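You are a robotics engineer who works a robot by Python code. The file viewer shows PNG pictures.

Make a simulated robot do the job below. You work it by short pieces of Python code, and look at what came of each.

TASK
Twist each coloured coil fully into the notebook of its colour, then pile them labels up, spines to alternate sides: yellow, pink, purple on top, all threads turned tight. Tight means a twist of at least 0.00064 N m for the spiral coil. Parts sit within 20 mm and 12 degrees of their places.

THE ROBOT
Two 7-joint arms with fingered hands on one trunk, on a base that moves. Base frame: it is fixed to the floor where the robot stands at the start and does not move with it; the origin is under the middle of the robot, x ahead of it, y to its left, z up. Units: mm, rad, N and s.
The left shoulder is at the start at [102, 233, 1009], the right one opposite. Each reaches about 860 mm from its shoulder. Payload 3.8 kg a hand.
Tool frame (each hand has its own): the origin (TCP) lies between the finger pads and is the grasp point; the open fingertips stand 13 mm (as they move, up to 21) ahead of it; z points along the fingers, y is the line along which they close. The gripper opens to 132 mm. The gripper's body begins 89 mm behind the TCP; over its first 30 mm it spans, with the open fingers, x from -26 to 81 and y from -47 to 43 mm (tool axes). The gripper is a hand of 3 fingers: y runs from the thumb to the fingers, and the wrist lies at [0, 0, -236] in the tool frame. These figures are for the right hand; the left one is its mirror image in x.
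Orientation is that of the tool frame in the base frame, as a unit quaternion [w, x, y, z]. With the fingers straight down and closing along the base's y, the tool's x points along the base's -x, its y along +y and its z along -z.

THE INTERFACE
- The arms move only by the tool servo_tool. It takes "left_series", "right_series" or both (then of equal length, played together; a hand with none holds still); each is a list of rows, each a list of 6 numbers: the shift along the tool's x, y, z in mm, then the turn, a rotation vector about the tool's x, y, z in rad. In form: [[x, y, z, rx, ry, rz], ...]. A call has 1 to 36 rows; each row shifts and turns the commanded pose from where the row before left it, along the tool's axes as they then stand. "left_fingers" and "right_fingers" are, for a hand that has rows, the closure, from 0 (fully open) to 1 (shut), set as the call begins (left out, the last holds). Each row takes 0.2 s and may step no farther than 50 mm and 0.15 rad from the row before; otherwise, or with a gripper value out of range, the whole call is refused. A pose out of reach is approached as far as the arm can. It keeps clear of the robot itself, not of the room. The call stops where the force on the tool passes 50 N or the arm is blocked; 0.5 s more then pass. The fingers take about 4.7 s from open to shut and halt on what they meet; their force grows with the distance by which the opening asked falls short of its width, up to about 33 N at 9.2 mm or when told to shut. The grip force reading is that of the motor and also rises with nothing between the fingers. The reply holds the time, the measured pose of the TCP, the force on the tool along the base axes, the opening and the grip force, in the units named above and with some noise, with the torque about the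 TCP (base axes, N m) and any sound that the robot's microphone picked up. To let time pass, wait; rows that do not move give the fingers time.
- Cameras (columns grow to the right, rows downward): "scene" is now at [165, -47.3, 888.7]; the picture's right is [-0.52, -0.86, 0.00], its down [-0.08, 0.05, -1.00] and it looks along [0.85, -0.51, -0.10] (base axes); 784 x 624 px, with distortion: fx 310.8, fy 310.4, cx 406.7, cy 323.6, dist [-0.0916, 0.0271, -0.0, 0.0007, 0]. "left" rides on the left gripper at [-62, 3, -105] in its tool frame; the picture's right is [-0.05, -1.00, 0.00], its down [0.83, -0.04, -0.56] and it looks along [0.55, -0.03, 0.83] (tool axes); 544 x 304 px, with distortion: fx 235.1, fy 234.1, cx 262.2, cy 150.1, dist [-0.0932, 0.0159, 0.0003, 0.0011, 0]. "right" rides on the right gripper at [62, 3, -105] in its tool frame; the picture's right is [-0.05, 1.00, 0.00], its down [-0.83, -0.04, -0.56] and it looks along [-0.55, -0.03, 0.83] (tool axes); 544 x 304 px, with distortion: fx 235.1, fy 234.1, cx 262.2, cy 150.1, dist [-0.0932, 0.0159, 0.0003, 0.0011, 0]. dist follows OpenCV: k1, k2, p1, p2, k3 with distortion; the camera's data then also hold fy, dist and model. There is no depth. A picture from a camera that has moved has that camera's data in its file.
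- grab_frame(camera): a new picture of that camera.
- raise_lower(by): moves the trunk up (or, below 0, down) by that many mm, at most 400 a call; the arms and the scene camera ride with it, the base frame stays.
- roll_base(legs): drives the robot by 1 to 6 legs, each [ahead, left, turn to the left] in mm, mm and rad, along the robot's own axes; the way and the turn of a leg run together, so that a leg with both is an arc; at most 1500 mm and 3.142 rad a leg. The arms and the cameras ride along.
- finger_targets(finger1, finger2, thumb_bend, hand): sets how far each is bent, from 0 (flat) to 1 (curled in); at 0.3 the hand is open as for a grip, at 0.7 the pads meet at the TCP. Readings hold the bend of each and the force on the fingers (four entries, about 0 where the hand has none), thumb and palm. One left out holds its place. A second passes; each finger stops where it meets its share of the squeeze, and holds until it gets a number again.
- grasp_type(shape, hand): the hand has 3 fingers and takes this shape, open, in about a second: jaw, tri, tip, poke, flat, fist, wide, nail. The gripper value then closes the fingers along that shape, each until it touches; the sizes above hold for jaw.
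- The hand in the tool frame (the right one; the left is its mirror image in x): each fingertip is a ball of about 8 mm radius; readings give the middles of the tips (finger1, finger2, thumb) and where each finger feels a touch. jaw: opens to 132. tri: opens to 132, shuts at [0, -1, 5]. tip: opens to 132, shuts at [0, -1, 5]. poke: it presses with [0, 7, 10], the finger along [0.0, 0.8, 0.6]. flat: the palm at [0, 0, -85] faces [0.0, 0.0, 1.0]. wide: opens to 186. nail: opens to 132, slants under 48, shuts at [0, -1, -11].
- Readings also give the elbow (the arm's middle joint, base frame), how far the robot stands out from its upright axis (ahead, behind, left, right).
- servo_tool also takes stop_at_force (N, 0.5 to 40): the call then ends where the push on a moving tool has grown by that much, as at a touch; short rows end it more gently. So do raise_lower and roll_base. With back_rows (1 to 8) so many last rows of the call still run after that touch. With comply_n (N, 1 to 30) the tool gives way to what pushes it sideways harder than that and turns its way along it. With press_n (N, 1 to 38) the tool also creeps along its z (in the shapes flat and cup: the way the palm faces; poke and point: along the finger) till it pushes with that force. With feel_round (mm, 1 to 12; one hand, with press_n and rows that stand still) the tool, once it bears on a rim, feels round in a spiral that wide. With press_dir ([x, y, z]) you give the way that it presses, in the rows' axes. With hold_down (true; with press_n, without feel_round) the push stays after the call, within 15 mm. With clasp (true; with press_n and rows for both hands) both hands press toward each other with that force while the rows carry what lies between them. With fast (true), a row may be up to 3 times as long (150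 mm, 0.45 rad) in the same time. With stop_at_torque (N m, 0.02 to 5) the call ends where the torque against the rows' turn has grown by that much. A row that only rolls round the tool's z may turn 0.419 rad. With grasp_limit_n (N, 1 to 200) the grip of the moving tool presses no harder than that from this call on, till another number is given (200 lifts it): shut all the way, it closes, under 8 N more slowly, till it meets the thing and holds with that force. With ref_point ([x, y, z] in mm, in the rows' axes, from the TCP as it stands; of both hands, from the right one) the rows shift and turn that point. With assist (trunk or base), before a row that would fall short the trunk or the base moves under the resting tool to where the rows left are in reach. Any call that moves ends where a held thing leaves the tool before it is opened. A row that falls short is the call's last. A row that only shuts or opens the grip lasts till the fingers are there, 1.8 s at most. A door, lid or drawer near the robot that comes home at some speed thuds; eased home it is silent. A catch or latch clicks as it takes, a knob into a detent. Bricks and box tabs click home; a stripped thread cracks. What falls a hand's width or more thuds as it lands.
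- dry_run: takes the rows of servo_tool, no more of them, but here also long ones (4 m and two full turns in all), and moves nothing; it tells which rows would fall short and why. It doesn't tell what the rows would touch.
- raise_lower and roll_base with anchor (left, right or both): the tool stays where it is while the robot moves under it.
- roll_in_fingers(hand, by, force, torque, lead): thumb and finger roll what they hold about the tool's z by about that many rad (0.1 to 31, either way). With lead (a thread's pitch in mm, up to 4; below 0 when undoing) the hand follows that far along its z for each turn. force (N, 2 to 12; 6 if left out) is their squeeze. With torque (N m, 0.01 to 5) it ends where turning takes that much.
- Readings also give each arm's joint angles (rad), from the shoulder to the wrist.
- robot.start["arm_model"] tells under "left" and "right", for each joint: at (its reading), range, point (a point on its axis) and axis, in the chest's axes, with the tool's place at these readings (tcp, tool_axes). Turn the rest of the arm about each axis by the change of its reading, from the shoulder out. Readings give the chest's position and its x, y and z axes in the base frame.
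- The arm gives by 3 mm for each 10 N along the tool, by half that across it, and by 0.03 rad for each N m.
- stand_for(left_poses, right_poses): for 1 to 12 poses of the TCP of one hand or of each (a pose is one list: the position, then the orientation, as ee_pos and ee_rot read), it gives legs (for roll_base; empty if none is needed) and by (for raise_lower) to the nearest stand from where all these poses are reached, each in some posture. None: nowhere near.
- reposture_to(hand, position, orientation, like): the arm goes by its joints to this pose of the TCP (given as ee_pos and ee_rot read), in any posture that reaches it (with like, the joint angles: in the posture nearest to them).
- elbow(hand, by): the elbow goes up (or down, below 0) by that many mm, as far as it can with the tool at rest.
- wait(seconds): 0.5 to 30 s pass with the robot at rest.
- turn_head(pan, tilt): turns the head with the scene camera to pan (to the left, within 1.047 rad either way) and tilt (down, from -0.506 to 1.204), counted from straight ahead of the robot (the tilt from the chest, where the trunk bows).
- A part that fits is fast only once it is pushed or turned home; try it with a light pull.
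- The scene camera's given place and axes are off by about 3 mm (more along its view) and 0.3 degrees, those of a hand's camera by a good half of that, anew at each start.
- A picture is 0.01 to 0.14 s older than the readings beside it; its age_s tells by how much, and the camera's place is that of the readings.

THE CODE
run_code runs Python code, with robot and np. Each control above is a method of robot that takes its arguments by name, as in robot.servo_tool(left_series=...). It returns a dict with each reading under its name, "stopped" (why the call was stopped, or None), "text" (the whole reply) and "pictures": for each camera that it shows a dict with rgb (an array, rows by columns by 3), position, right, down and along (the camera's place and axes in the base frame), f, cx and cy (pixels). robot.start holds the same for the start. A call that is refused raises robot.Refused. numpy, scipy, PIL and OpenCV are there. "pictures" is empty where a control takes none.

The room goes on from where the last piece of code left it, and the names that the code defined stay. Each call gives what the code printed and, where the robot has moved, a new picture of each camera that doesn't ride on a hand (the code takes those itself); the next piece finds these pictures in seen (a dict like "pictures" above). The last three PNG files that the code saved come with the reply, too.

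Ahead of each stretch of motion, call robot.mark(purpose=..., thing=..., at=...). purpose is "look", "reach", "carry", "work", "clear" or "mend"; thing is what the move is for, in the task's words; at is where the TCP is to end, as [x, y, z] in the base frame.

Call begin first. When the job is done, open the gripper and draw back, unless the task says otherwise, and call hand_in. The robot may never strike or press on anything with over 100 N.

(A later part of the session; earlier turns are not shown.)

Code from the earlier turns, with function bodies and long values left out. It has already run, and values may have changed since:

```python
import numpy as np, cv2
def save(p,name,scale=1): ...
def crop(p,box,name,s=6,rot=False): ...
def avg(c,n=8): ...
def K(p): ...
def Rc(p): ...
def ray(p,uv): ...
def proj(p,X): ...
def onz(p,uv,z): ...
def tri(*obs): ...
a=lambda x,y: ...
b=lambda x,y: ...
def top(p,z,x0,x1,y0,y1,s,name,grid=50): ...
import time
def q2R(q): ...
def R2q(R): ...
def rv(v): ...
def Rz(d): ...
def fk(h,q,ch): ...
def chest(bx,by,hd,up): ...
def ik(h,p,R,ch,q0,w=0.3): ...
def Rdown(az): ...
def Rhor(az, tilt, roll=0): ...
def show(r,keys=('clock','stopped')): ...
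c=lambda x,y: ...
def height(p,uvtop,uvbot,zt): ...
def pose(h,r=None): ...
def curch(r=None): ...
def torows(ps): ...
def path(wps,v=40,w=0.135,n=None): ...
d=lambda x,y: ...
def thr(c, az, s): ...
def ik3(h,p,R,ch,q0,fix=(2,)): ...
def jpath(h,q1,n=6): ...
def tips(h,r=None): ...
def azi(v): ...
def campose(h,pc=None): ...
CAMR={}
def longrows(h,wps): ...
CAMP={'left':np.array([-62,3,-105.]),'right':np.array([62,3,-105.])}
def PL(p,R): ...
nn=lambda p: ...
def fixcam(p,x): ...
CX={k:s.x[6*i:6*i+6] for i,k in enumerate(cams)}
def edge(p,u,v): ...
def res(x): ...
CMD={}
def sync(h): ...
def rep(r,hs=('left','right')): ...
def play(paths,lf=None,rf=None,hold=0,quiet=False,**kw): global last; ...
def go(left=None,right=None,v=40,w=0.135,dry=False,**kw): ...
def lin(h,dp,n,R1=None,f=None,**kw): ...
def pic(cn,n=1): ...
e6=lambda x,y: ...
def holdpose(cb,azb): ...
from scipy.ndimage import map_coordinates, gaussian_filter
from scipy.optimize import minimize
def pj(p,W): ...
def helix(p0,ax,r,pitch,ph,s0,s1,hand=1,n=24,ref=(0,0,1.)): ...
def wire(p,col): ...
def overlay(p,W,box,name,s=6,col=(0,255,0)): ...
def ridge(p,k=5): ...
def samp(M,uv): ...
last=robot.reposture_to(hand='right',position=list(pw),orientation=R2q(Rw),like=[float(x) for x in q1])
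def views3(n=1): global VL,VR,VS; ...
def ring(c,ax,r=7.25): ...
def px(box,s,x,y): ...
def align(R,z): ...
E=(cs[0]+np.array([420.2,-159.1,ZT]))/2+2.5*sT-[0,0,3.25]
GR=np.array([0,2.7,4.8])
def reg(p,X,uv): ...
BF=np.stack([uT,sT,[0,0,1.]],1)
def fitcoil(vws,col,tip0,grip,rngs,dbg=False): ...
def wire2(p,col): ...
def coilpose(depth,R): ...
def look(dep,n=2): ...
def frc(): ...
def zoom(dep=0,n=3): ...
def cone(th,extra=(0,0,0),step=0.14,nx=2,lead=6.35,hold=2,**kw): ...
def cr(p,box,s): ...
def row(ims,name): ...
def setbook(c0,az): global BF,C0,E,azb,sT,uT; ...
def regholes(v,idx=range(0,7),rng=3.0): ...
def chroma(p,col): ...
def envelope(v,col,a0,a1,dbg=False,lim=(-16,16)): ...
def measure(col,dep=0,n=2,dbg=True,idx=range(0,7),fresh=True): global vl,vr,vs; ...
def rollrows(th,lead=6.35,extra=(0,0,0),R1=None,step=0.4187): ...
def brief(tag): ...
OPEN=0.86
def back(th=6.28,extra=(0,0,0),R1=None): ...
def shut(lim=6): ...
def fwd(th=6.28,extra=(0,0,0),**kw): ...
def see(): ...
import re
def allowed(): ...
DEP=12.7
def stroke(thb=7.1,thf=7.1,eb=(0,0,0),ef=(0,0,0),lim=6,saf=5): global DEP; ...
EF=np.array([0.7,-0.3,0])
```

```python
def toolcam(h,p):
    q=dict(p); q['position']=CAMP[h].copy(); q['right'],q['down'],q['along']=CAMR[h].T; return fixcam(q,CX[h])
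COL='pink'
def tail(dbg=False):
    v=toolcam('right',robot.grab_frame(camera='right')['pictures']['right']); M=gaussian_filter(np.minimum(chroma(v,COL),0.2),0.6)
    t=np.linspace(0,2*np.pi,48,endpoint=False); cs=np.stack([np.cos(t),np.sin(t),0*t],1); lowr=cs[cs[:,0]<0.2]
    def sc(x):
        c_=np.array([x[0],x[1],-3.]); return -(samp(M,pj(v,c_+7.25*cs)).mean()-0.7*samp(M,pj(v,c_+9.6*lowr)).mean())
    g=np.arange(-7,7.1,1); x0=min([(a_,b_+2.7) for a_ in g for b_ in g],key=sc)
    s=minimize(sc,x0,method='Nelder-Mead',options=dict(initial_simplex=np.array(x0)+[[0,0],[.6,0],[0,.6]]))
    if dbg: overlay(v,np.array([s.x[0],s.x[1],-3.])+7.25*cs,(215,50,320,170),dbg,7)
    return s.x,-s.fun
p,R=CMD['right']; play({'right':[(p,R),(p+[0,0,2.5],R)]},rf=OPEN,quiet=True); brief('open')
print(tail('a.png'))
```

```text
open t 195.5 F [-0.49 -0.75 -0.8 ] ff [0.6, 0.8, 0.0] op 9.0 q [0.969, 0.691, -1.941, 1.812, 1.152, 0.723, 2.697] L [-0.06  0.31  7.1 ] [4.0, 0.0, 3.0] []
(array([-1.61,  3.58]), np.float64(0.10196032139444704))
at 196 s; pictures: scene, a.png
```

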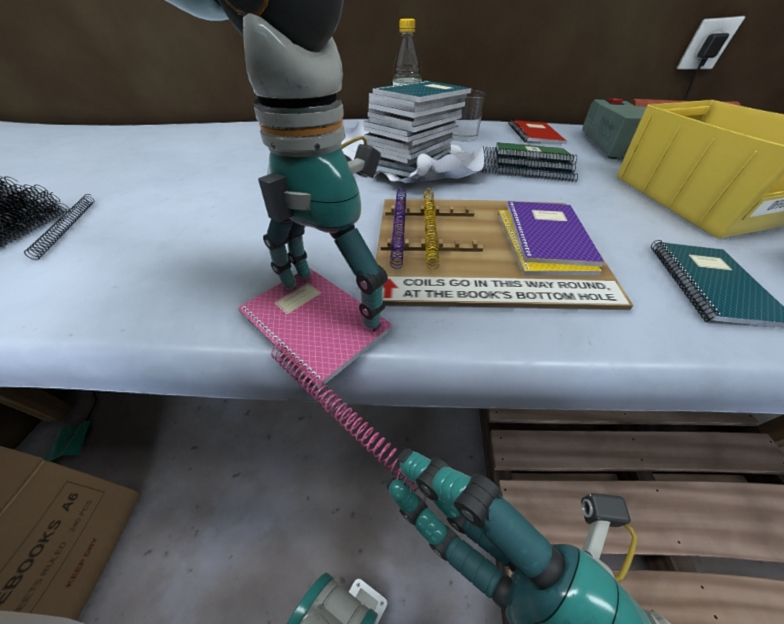

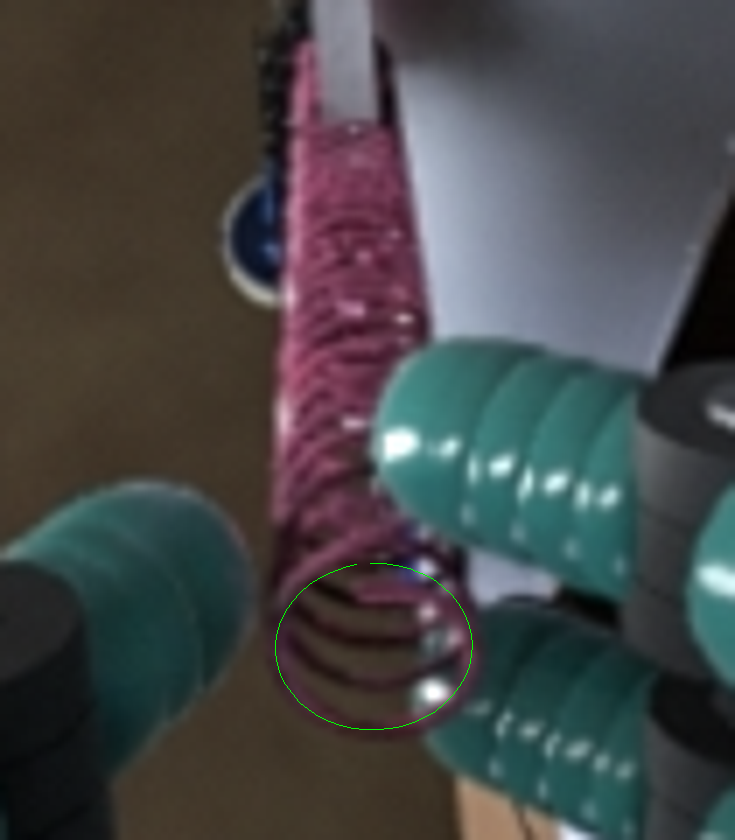

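```python
time.sleep(0.5); print(tail('a.png'), CMD['right'][1].T@BF)
```

```text
(array([-2.45,  4.67]), np.float64(0.10453998155233615)) [[-0.   -1.   -0.06]
 [ 0.    0.06 -1.  ]
 [ 1.   -0.    0.  ]]
at 196 s; pictures: a.png
```

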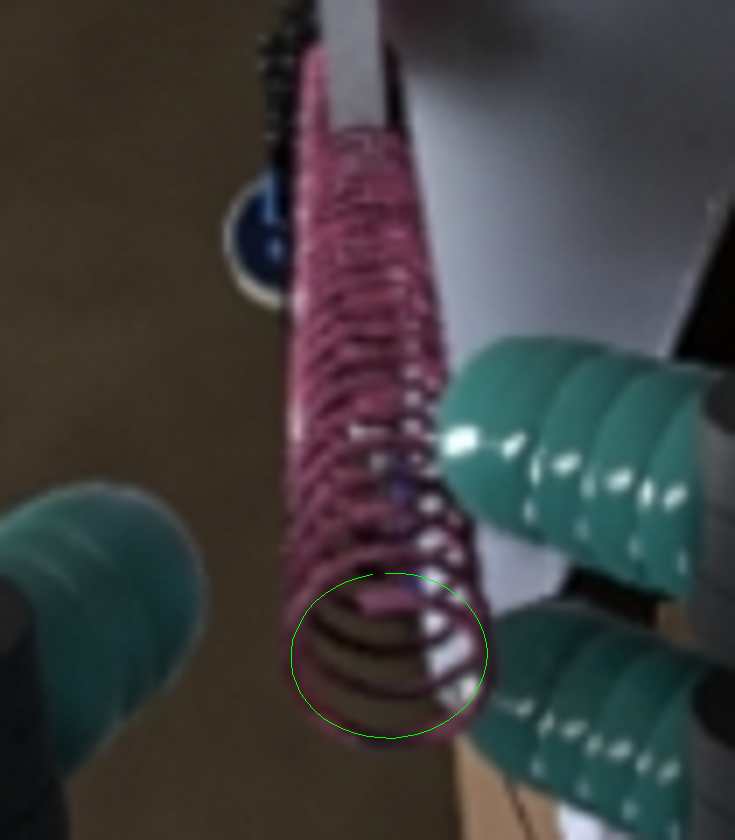

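```python
def rollrows(th,lead=6.35,extra=(0,0,0),first=(0,0,0),step=0.4187):
    p,R=CMD['right']; g=p+R@GR; n=int(np.ceil(abs(th)/step-1e-3)); ps=[(p,R)]
    for i in range(1,n+1):
        a_=th*i/n; Ri=R@rv([0,0,a_]); ps.append((g+R[:,2]*lead*a_/2/np.pi+BF@np.array(extra,float)*i/n+np.array(first,float)-Ri@GR,Ri))
    return ps
def brief(tag):
    r=last; print(tag,'t',r['clock'],'F',(BF.T@np.array(r.get('right_mean force',r['right_wrist_force']))).round(1),'ff',[r['right_finger forces'][i] for i in (0,1,4)],'op',r['right_opening'],'q5-7',r['right_joint angles'][4:],'L',[r['left_finger forces'][i] for i in (0,1,4)],[l for l in r['text'].split('\n') if not l.startswith(('left','right','clock','trunk','robot x','stands','chest','head','stops so'))])
def release(R1=None):
    x0,_=tail(); p,R=CMD['right']; R1=R if R1 is None else R1; q=(p+R@GR-R1@GR,R1)
    ok=play({'right':[(p,R),(p,R),q,q]},rf=OPEN,quiet=True); x1,s_=tail()
    dx=np.clip(x1-x0,-3,3)*(s_>0.04); print('tail',x0,x1,round(s_,2)); return ok,R1@np.r_[dx,0]
def stroke(thb=7.1,thf=7.1,eb=(-.4,0,0),ef=(.4,0,0),lim=6,saf=4,corr=None,R1=None):
    global DEP
    ok=True
    if corr is None: ok,corr=release(R1)
    ok=ok and play({'right':rollrows(-thb,0,eb,corr)},quiet=True); a1=allowed()
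    if max(last['right_finger forces'])>0.4: brief('back')
    ok=ok and shut(lim) and fwd(thf,ef,stop_at_force=saf)
    if ok: DEP+=thf*6.35/2/np.pi
    p,R=CMD['right']; print('== depth',round(DEP,1),'margins',a1[1],allowed()[0],'grip',BF.T@(p+R@GR-E)); return ok and np.linalg.norm(last['right_wrist_force'])<4
ok=stroke(corr=CMD['right'][1]@[-0.9,1.6,0],ef=(.4,0,.8))
for i in range(3):
    if not ok: break
    ok=stroke(ef=(.4,0,.6))
see()
```

```text
Traceback (most recent call last):
  File "code70", line 22, in <module>
    ok=stroke(corr=CMD['right'][1]@[-0.9,1.6,0],ef=(.4,0,.8))
  File "code70", line 17, in stroke
    ok=ok and play({'right':rollrows(-thb,0,eb,corr)},quiet=True); a1=allowed()
              ~~~~^^^^^^^^^^^^^^^^^^^^^^^^^^^^^^^^^^^^^^^^^^^^^^^
  File "code33", line 18, in play
    last=robot.servo_tool(**a_,**kw)
Refused: row 1 steps farther than a row can; nothing moved
at 196 s; pictures: scene
```

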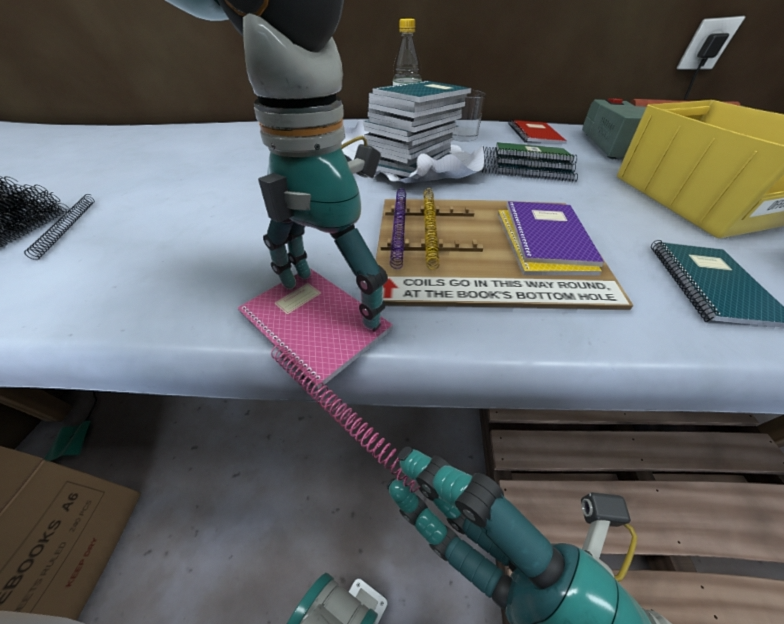

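```python
def rollrows(th,lead=6.35,extra=(0,0,0),first=(0,0,0),step=0.4187):
    p,R=CMD['right']; g=p+R@GR; n=int(np.ceil(abs(th)/step-1e-3)); ps=[(p,R)]; m=max(1,np.ceil(np.linalg.norm(first)/0.5))
    for i in range(1,n+1):
        a_=th*i/n; Ri=R@rv([0,0,a_]); ps.append((g+R[:,2]*lead*a_/2/np.pi+BF@np.array(extra,float)*i/n+np.array(first,float)*min(1,i/m)-Ri@GR,Ri))
    return ps
ok=stroke(corr=CMD['right'][1]@[-0.9,1.6,0],ef=(.4,0,.8))
for i in range(3):
    if not ok: break
    ok=stroke(ef=(.4,0,.6))
see()
```

```text
shut t 200.9 F [ 0.2 -0.   0.2] ff [2.4, 4.4, 6.3] op 6.6 q5-7 [-1.159, 0.733, -2.639] L [3.9, 0.0, 3.6] []
fwd  t 204.9 F [ 0.  -1.6  1. ] ff [2.9, 4.5, 6.7] op 5.9 q5-7 [1.169, 0.728, 2.688] L [3.2, 0.0, 3.8] []
== depth 70.1 margins -0.349 0.349 grip [-100.58   -0.23    1.82]
tail [-1.14  3.5 ] [-0.51  3.08] 0.11
shut t 211.6 F [0.  0.  0.2] ff [2.0, 2.5, 4.4] op 9.2 q5-7 [-1.168, 0.717, -2.628] L [2.5, 0.2, 3.8] []
fwd  t 215.5 F [-0.1  0.2  0.8] ff [2.5, 2.9, 4.7] op 8.7 q5-7 [1.18, 0.71, 2.686] L [2.1, 0.5, 4.6] []
== depth 77.3 margins -0.349 0.349 grip [-93.4   -0.88   2.81]
tail [-1.14  3.66] [-1.09  3.49] 0.11
shut t 222.1 F [-0.  -0.2  0. ] ff [1.7, 2.9, 4.6] op 5.9 q5-7 [-1.176, 0.709, -2.62] L [2.5, 0.3, 3.7] []
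fwd  t 226.0 F [ 0.2 -1.7 -0.5] ff [3.5, 3.4, 5.5] op 6.0 q5-7 [1.187, 0.695, 2.679] L [5.1, 0.1, 2.0] []
== depth 84.5 margins -0.349 0.349 grip [-86.23  -0.95   3.57]
tail [-1.77  3.41] [3.28 3.26] 0.1
shut t 232.9 F [0.  0.2 0.4] ff [1.7, 2.4, 3.9] op 6.7 q5-7 [-1.185, 0.7, -2.618] L [4.7, 0.1, 2.3] []
fwd  t 236.8 F [ 1.4 -0.2  0. ] ff [3.1, 5.9, 4.4] op 5.2 q5-7 [1.197, 0.689, 2.688] L [4.3, 0.1, 1.7] []
== depth 91.6 margins -0.349 0.349 grip [-79.05  -3.95   4.13]
at 237 s; pictures: scene, a.png, b.png, c.png
```

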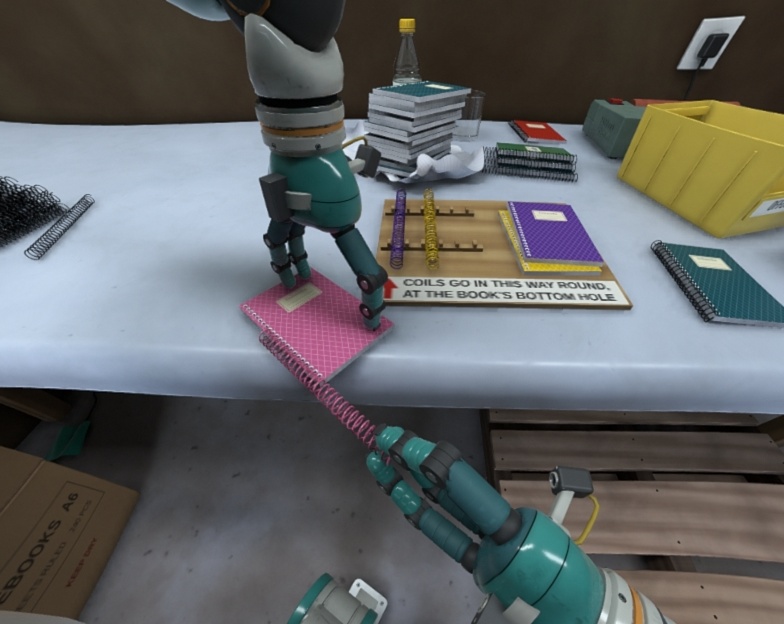

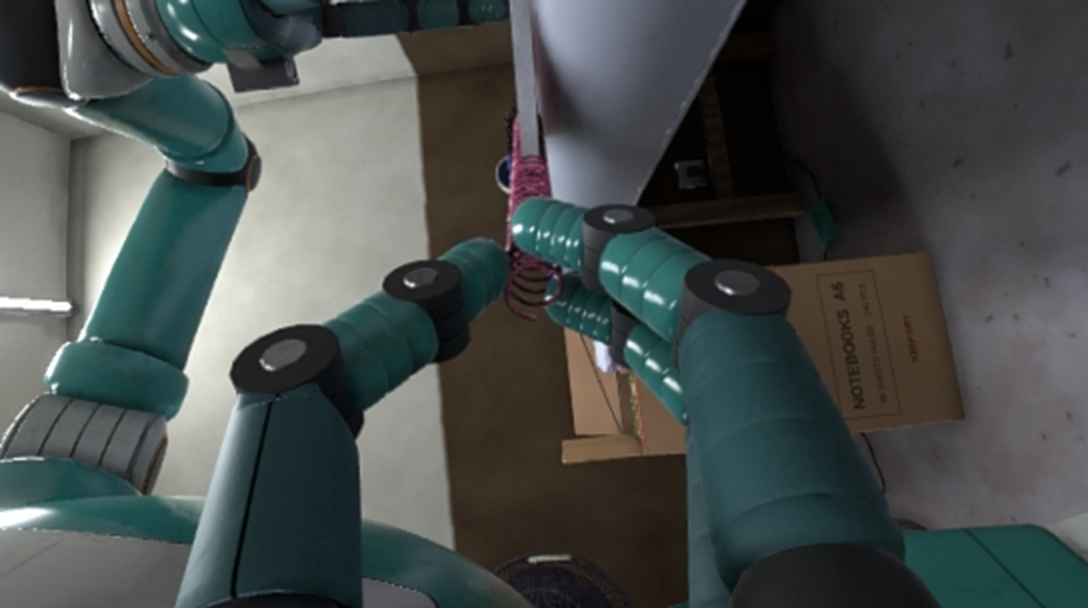

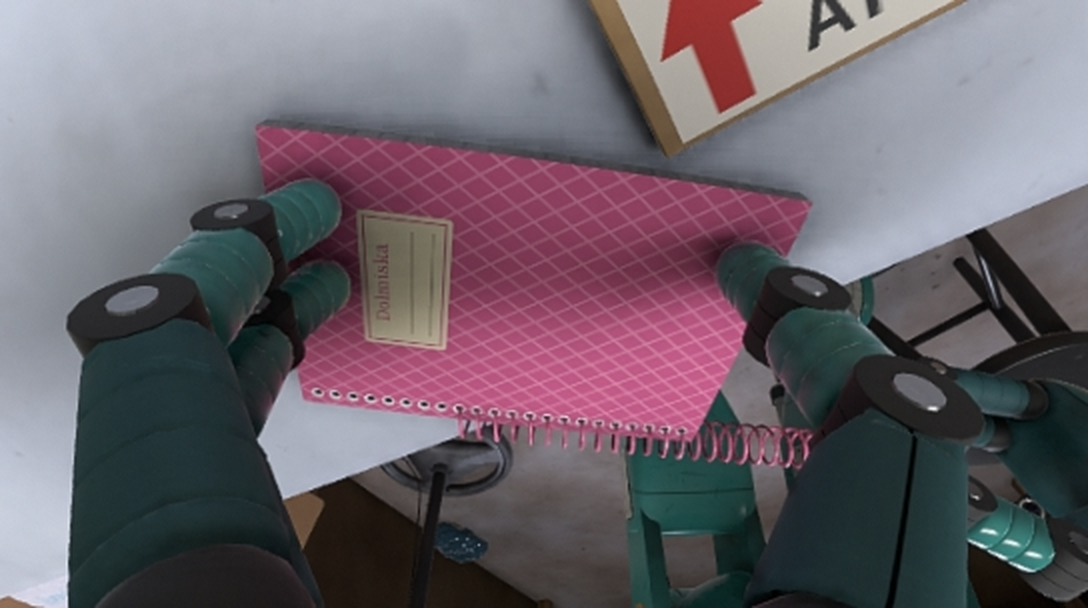

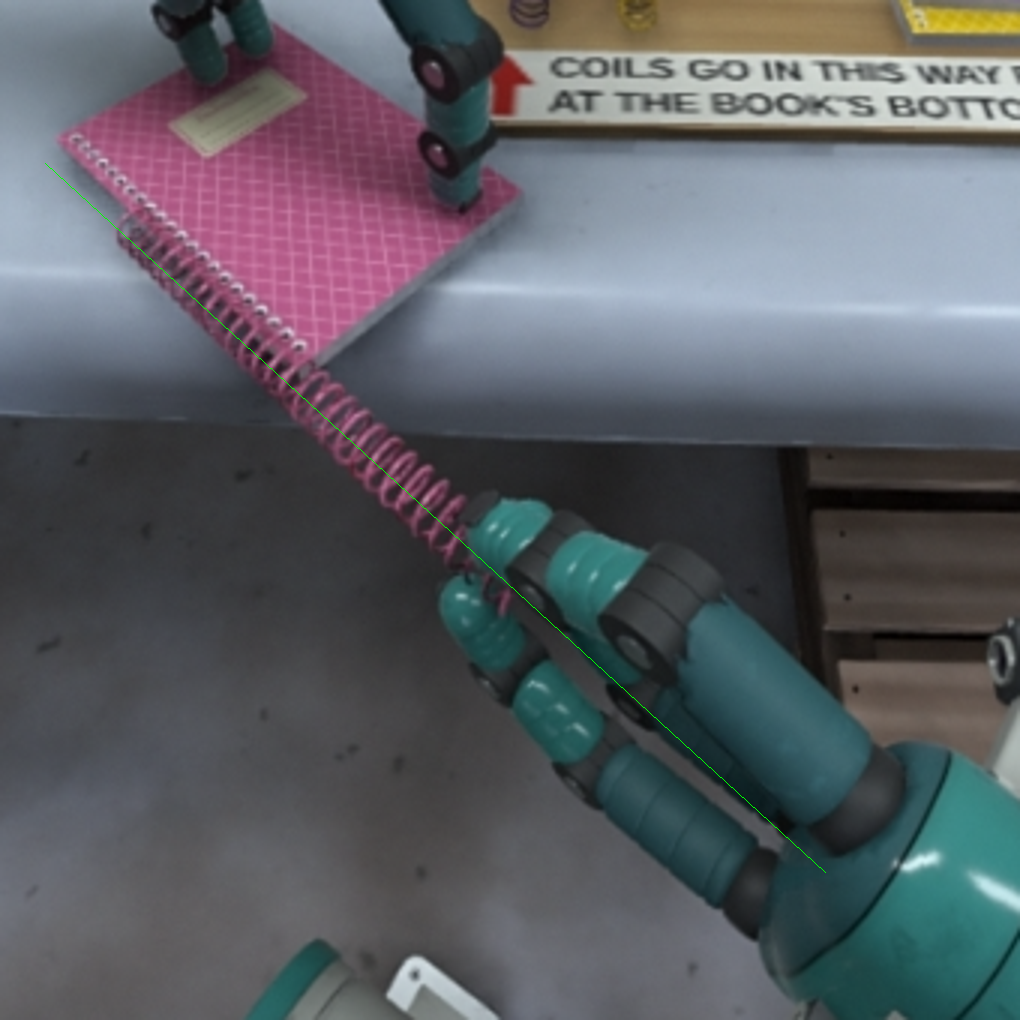

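```python
def tail(dbg=False,near=None):
    v=toolcam('right',robot.grab_frame(camera='right')['pictures']['right']); M=gaussian_filter(np.minimum(chroma(v,COL),0.2),0.6)
    t=np.linspace(0,2*np.pi,48,endpoint=False); cs=np.stack([np.cos(t),np.sin(t),0*t],1); lowr=cs[cs[:,0]<0.2]
    def sc(x):
        c_=np.array([x[0],x[1],-3.]); return -(samp(M,pj(v,c_+7.25*cs)).mean()-0.7*samp(M,pj(v,c_+9.6*lowr)).mean())
    c0=(-1,3) if near is None else near
    x0=min([(a_+c0[0],b_+c0[1]) for a_ in np.arange(-1.8,1.81,.6) for b_ in np.arange(-4,4.1,.8)],key=sc)
    s=minimize(sc,x0,method='Nelder-Mead',options=dict(initial_simplex=np.array(x0)+[[0,0],[.4,0],[0,.4]]))
    if dbg: overlay(v,np.array([s.x[0],s.x[1],-3.])+7.25*cs,(215,50,320,170),dbg,7)
    return s.x,-s.fun
def release(R1=None):
    x0,_=tail(); p,R=CMD['right']; R1=R if R1 is None else R1; q=(p+R@GR-R1@GR,R1)
    ft=np.array(last['right_fingertips']); ecc=np.array([0.36*(ft[0,1]-ft[1,1]),0])
    ok=play({'right':[(p,R),(p,R),q,q]},rf=OPEN,quiet=True); x1,s_=tail(near=x0)
    dx=np.clip((x1-x0)*(s_>0.04)+ecc,-2,2)*[0.7,0.9]; print('tail',x0,x1,round(s_,2),ecc[0].round(1)); return ok,R1@np.r_[dx,0]
for i in range(5):
    ok=stroke(eb=(-.7,0,0),ef=(.7,0,0))
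    if not ok: break
see()
```

```text
tail [-3.78  2.92] [-2.78  3.95] 0.08 -3.3
shut t 243.2 F [-0.2 -0.3  0.1] ff [2.6, 2.7, 4.8] op 7.6 q5-7 [-1.194, 0.681, -2.609] L [3.8, 0.0, 3.3] []
fwd  t 247.2 F [ 0.4  0.8 -0.1] ff [3.2, 3.1, 5.1] op 7.6 q5-7 [1.204, 0.679, 2.681] L [4.3, 0.0, 2.7] []
== depth 98.8 margins -0.349 0.349 grip [-71.88  -2.49   3.3 ]
tail [-0.3   3.07] [2.24 3.17] 0.1 0.2
shut t 254.2 F [0.  0.2 0.1] ff [1.7, 3.2, 4.7] op 5.0 q5-7 [-1.196, 0.656, -2.601] L [4.8, 0.0, 2.4] []
fwd  t 258.1 F [ 1.1 -1.2 -0.3] ff [3.7, 3.5, 6.0] op 6.1 q5-7 [1.216, 0.668, 2.672] L [3.0, 0.9, 2.9] []
== depth 106.0 margins -0.349 0.349 grip [-64.7   -3.89   3.12]
tail [-0.41  3.1 ] [0.69 2.92] 0.12 -0.7
shut t 264.7 F [-0.2  0.3  0.1] ff [2.1, 3.8, 6.3] op 4.1 q5-7 [-1.192, 0.639, -2.604] L [3.4, 0.1, 3.9] []
fwd  t 268.6 F [-0.4  0.7  0.3] ff [3.3, 5.2, 7.5] op 3.1 q5-7 [1.223, 0.658, 2.674] L [3.1, 0.0, 4.5] []
== depth 113.2 margins -0.349 0.349 grip [-57.53  -4.19   3.27]
tail [-1.55  3.31] [-1.64  3.06] 0.11 -0.9
shut t 275.3 F [-0.2  0.  -0.2] ff [1.7, 3.0, 3.9] op 6.9 q5-7 [-1.215, 0.63, -2.587] L [3.6, 0.1, 4.9] []
fwd  t 279.2 F [-0.4  0.6  0.6] ff [3.3, 4.0, 6.5] op 5.3 q5-7 [1.255, 0.648, 2.653] L [2.9, 0.0, 4.7] []
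== depth 120.3 margins -0.349 0.349 grip [-50.35  -3.53   3.54]
tail [-1.14  3.51] [-3.08  3.17] 0.09 -0.5
shut t 286.0 F [ 0.  -0.5 -0.1] ff [1.9, 3.1, 4.0] op 5.9 q5-7 [-1.234, 0.623, -2.58] L [4.9, 0.1, 2.9] []
fwd  t 289.9 F [-0.1 -0.2 -0.6] ff [3.6, 4.1, 5.2] op 5.9 q5-7 [1.244, 0.634, 2.655] L [4.2, 0.1, 1.2] []
== depth 127.5 margins -0.349 0.349 grip [-43.18  -2.16   3.93]
at 290 s; pictures: scene, a.png, b.png, c.png
```

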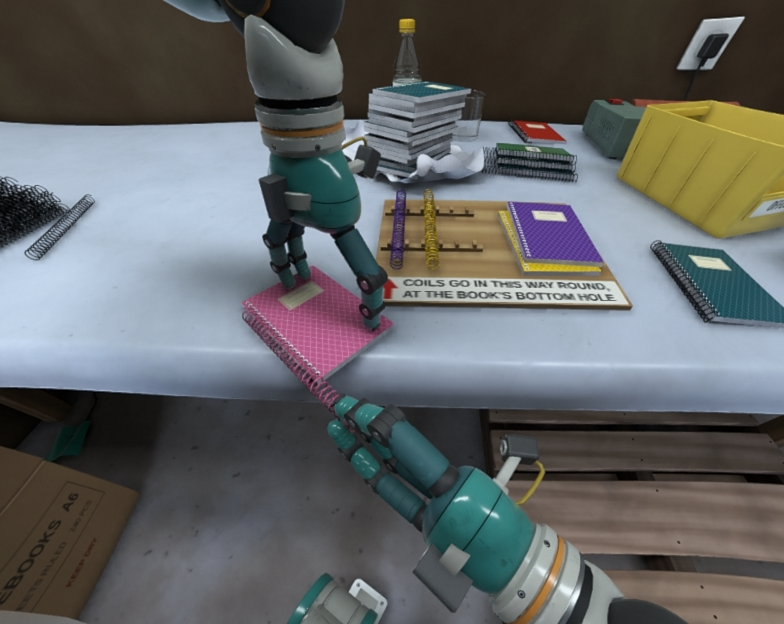

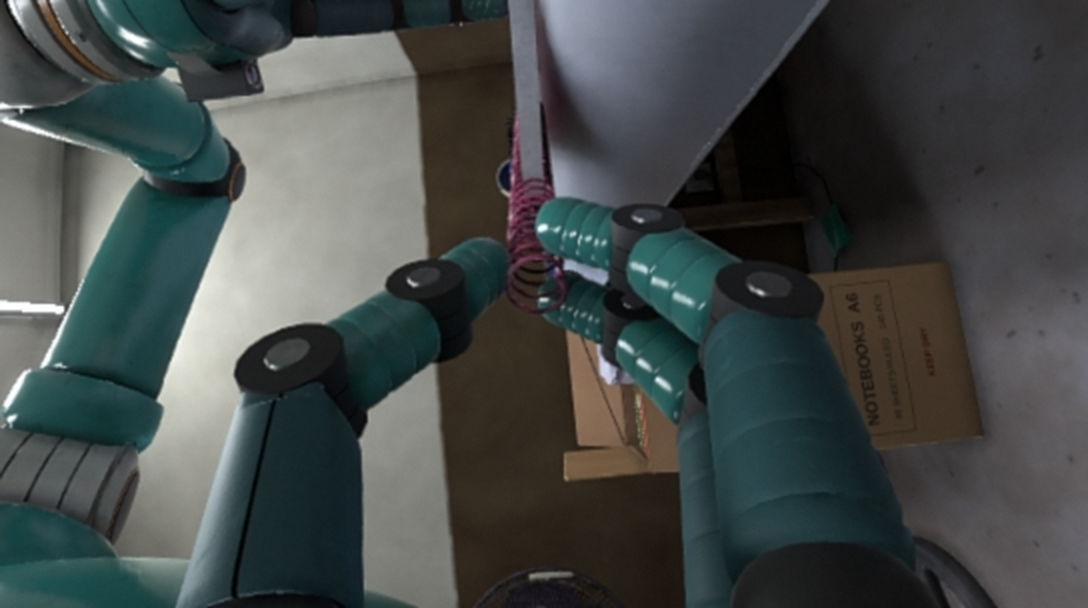

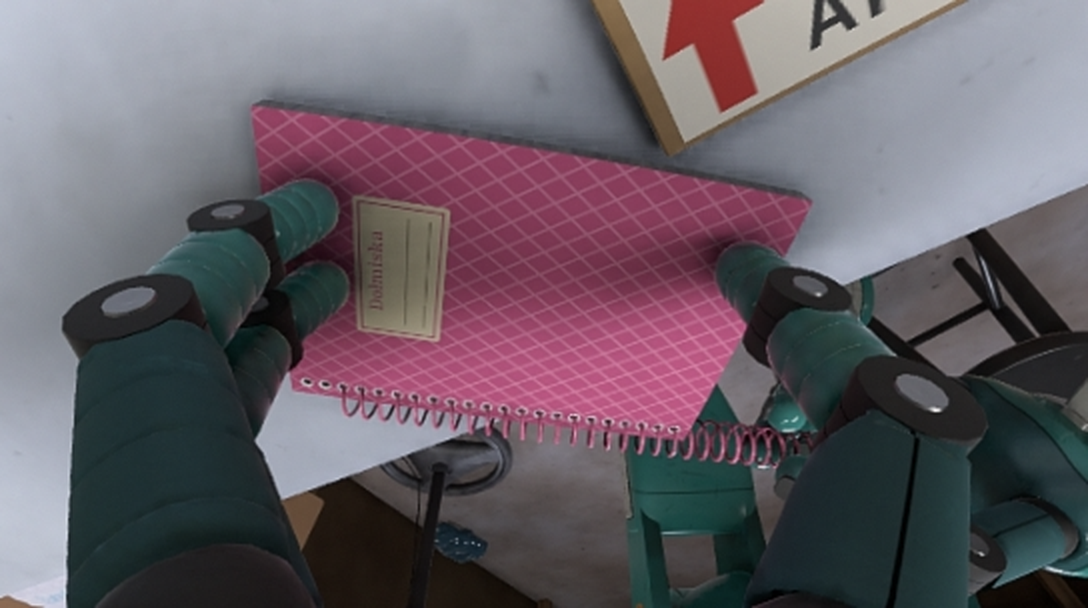

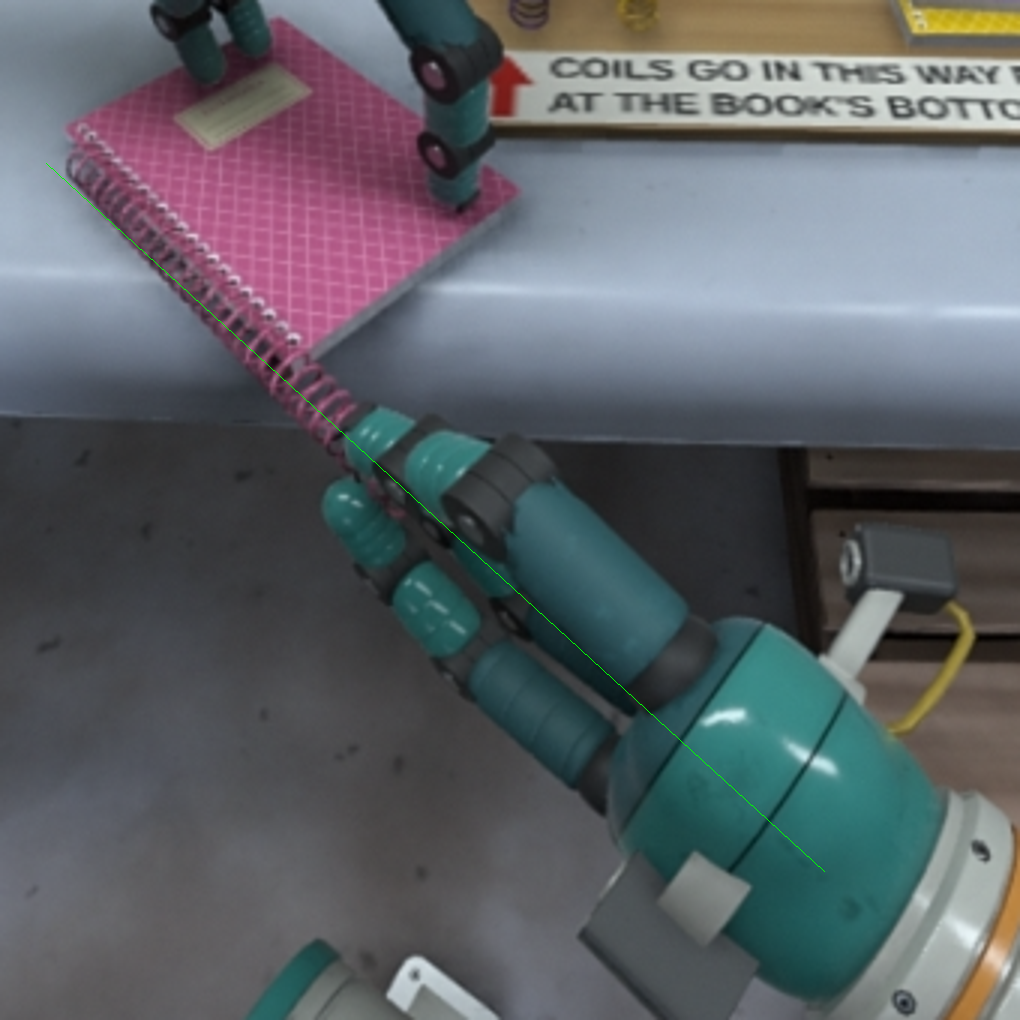

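```python
def endstroke(thb=7.1,thf=7.1,lim=2,R1=None,lead=6.35,parts=1):
    global DEP
    ok,corr=release(R1)
    ok=ok and play({'right':rollrows(-thb,0,(-.5,0,0),corr)},quiet=True)
    p,R=CMD['right']; ok=ok and play({'right':[(p,R)]*2},rf=1.0,grasp_limit_n=lim,quiet=True); brief('shut')
    if ok and last['right_finger forces'][4]<0.5*lim: play({'right':[(p,R)]*4},quiet=True); brief('shut')
    A_=[cr(pic('right'),(235,95,305,170),6)]; B_=[cr(pic('left'),(130,170,230,230),6)]
    for k in range(parts):
        ok=ok and play({'right':rollrows(thf/parts,lead,(.5/parts,0,0))},quiet=True,stop_at_force=4); brief('fwd '); print('moment',BF.T@np.array(last['right_moment']))
        A_.append(cr(pic('right'),(235,95,305,170),6)); B_.append(cr(pic('left'),(130,170,230,230),6))
    row(A_,'a.png'); row(B_,'b.png'); crop(pic('scene'),(220,250,480,480),'c.png',4); return ok
endstroke(R1=Rz(-2.3)@CMD['right'][1])
```

```text
tail [-1.74  3.37] [-1.91  3.65] 0.11 0.0
shut t 296.3 F [-0.3 -0.2  0. ] ff [1.1, 0.8, 1.7] op 7.3 q5-7 [-1.213, 0.546, -2.609] L [3.7, 0.0, 3.4] []
fwd  t 300.2 F [-0.9  0.8 -0.5] ff [1.4, 1.0, 1.8] op 8.1 q5-7 [1.321, 0.623, 2.566] L [2.4, 0.1, 4.9] []
moment [0.   0.01 0.01]
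at 300 s; pictures: scene, a.png, b.png, c.png
```

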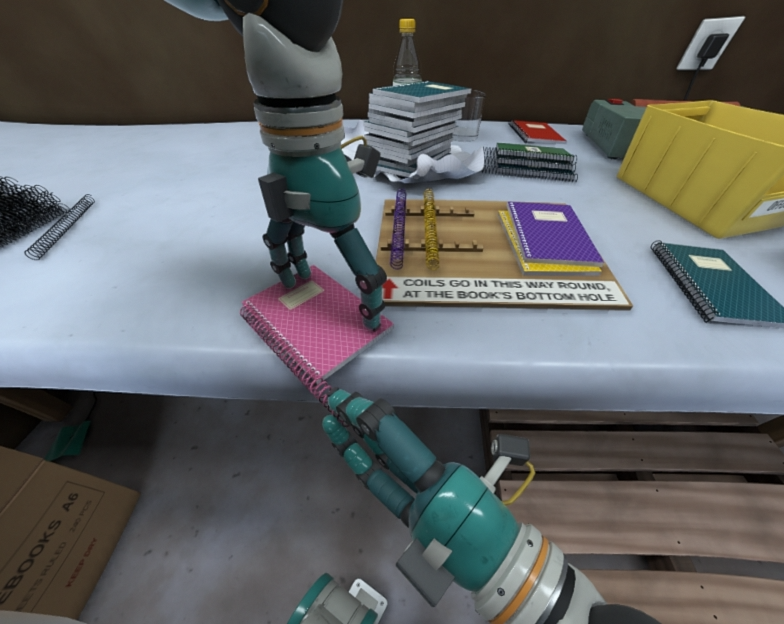

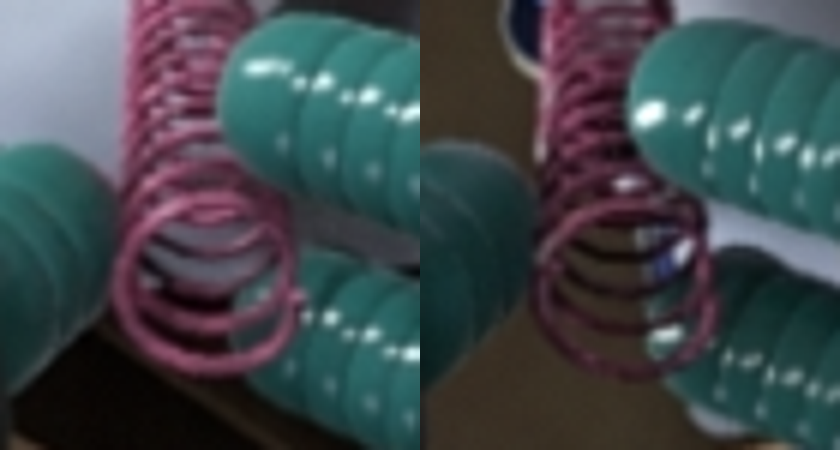

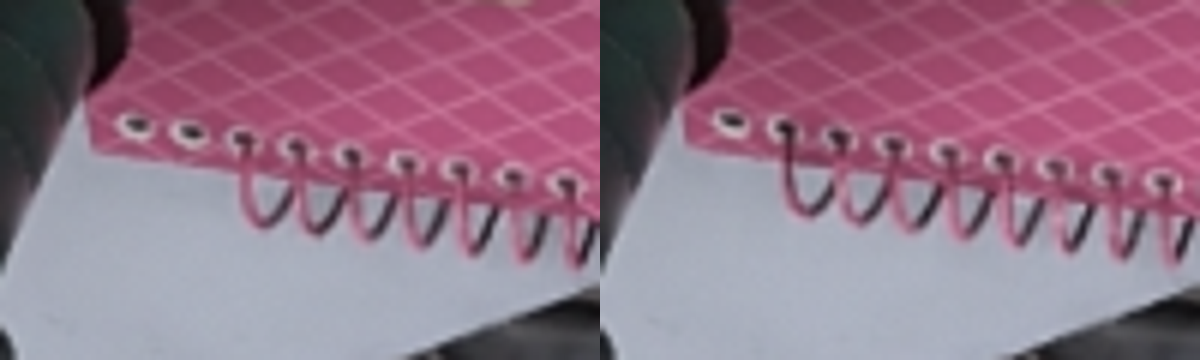

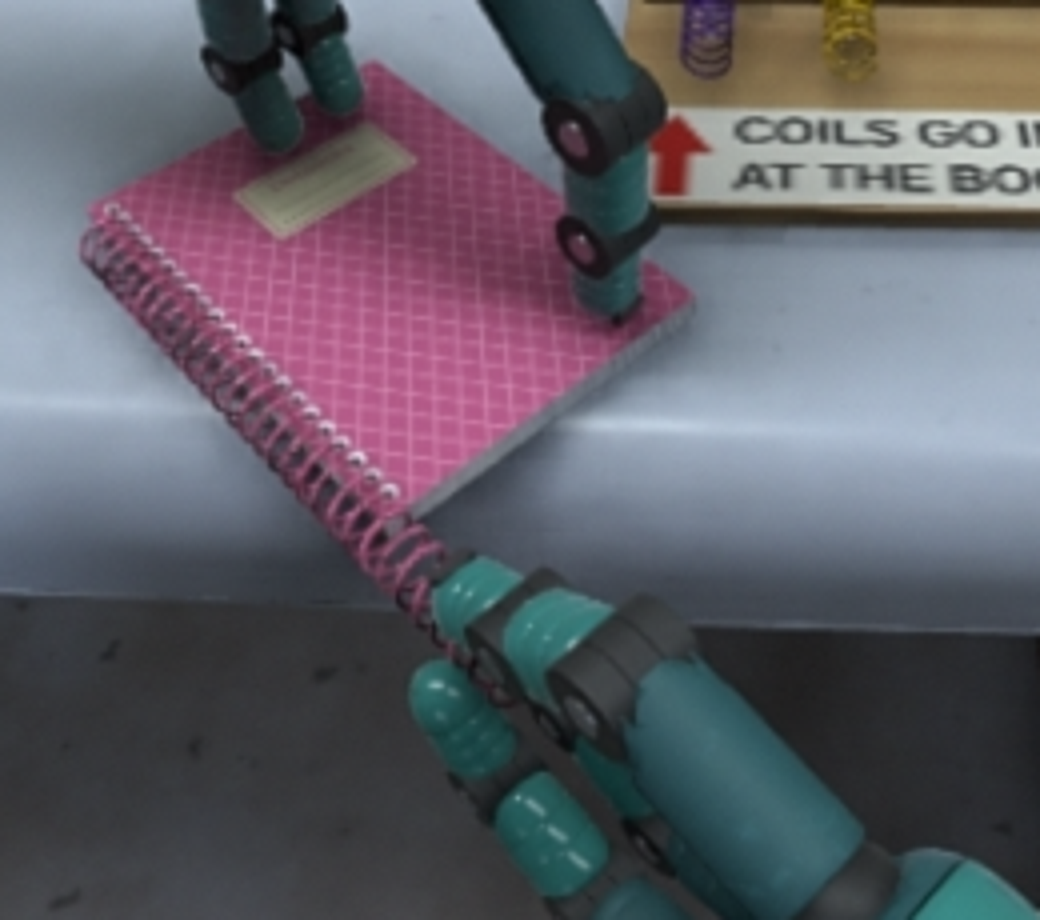

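```python
endstroke(parts=1)
```

```text
tail [-2.81  4.1 ] [-3.45  4.17] 0.1 -0.5
shut t 306.5 F [ 0.1 -0.1  0. ] ff [1.5, 1.1, 1.9] op 7.9 q5-7 [-1.225, 0.541, -2.606] L [3.9, 0.0, 2.7] []
fwd  t 310.4 F [ 0.4 -0.7 -0.5] ff [1.6, 1.2, 1.7] op 8.3 q5-7 [1.316, 0.602, 2.566] L [3.1, 0.1, 4.6] []
moment [-0.01 -0.02 -0.02]
at 310 s; pictures: scene, a.png, b.png, c.png
```

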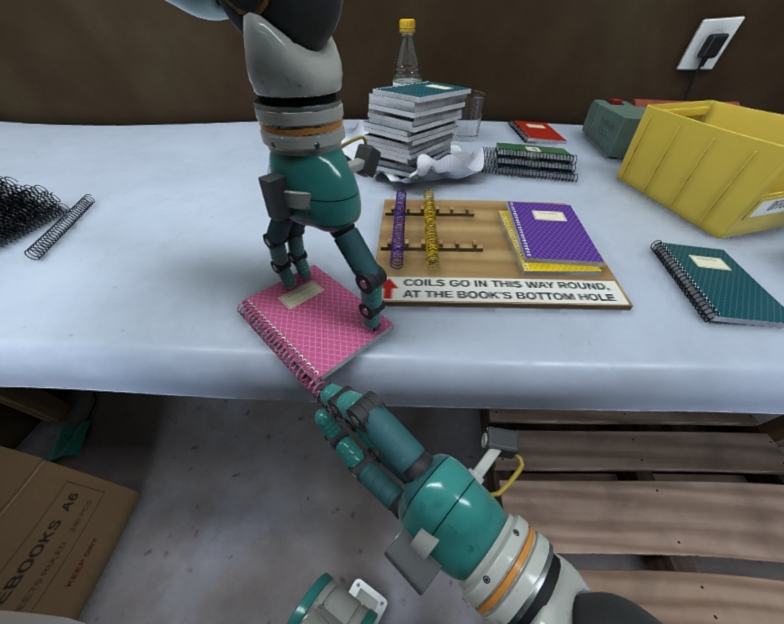

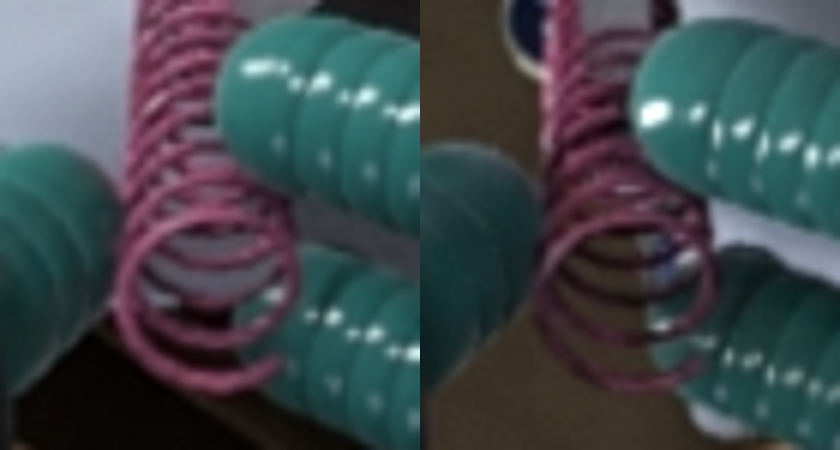

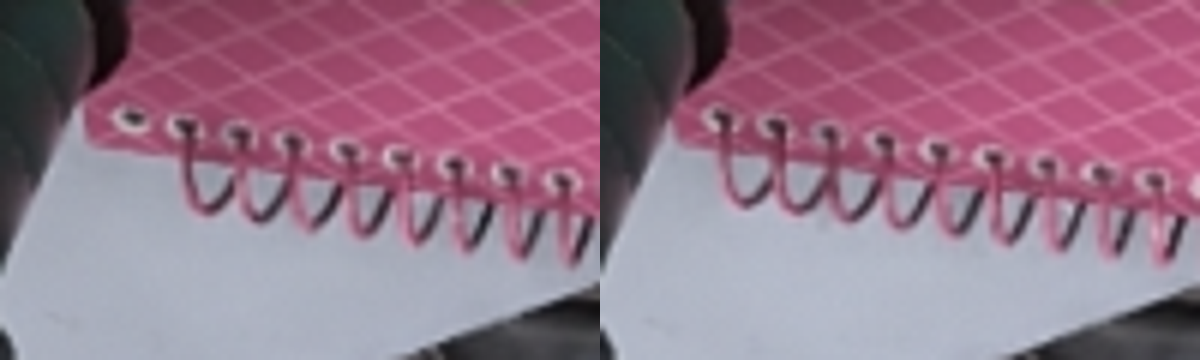

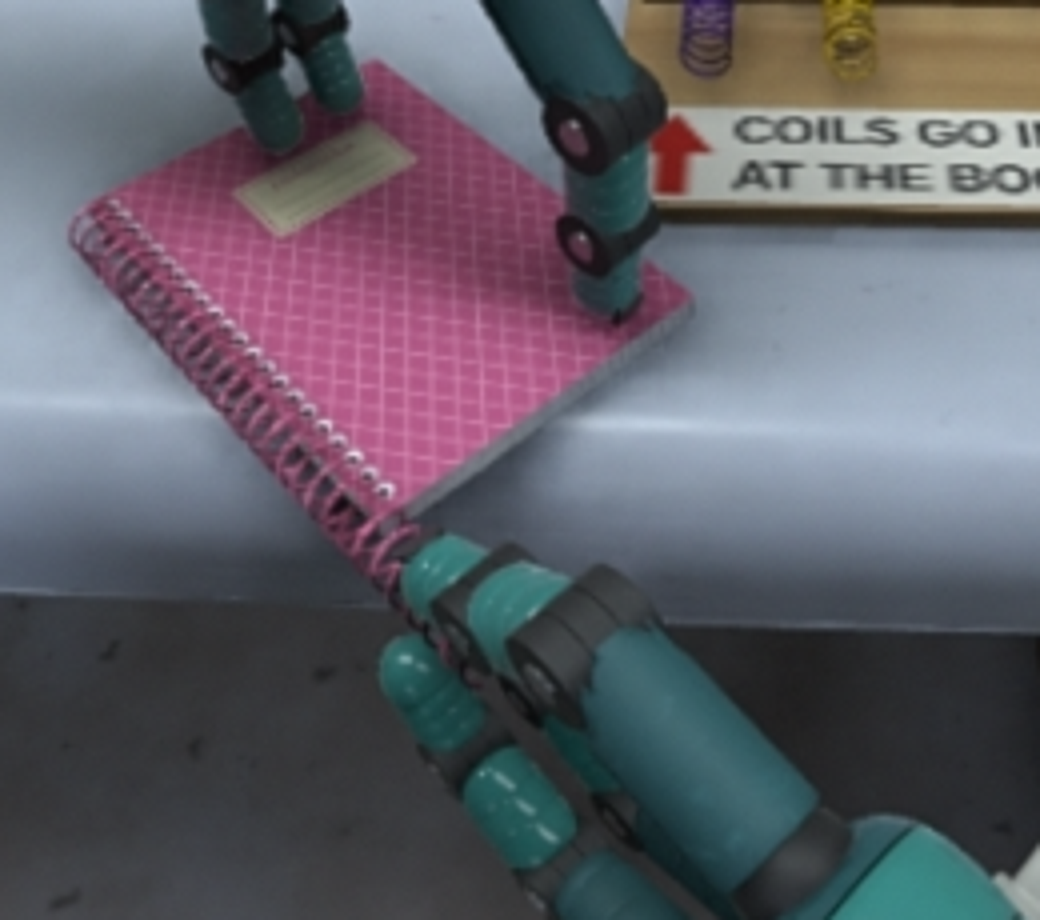

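```python
endstroke(thf=3.34,parts=2,lim=1.5)
```

```text
tail [0.02 4.17] [0.08 4.14] 0.09 -0.5
shut t 316.8 F [-0.1 -0.2 -0.1] ff [1.0, 1.7, 2.0] op 5.8 q5-7 [-1.225, 0.524, -2.601] L [4.4, 0.1, 3.1] []
fwd  t 318.1 F [ 0.1  0.3 -0.3] ff [2.1, 1.1, 1.8] op 6.3 q5-7 [-0.688, 0.311, -1.29] L [3.0, 0.0, 3.5] []
moment [ 0.01  0.05 -0.01]
fwd  t 319.4 F [0.1 0.6 0.1] ff [1.6, 0.8, 2.5] op 6.2 q5-7 [0.049, 0.262, -0.248] L [4.0, 0.1, 3.5] []
moment [0.02 0.01 0.  ]
at 319 s; pictures: scene, a.png, b.png, c.png
```

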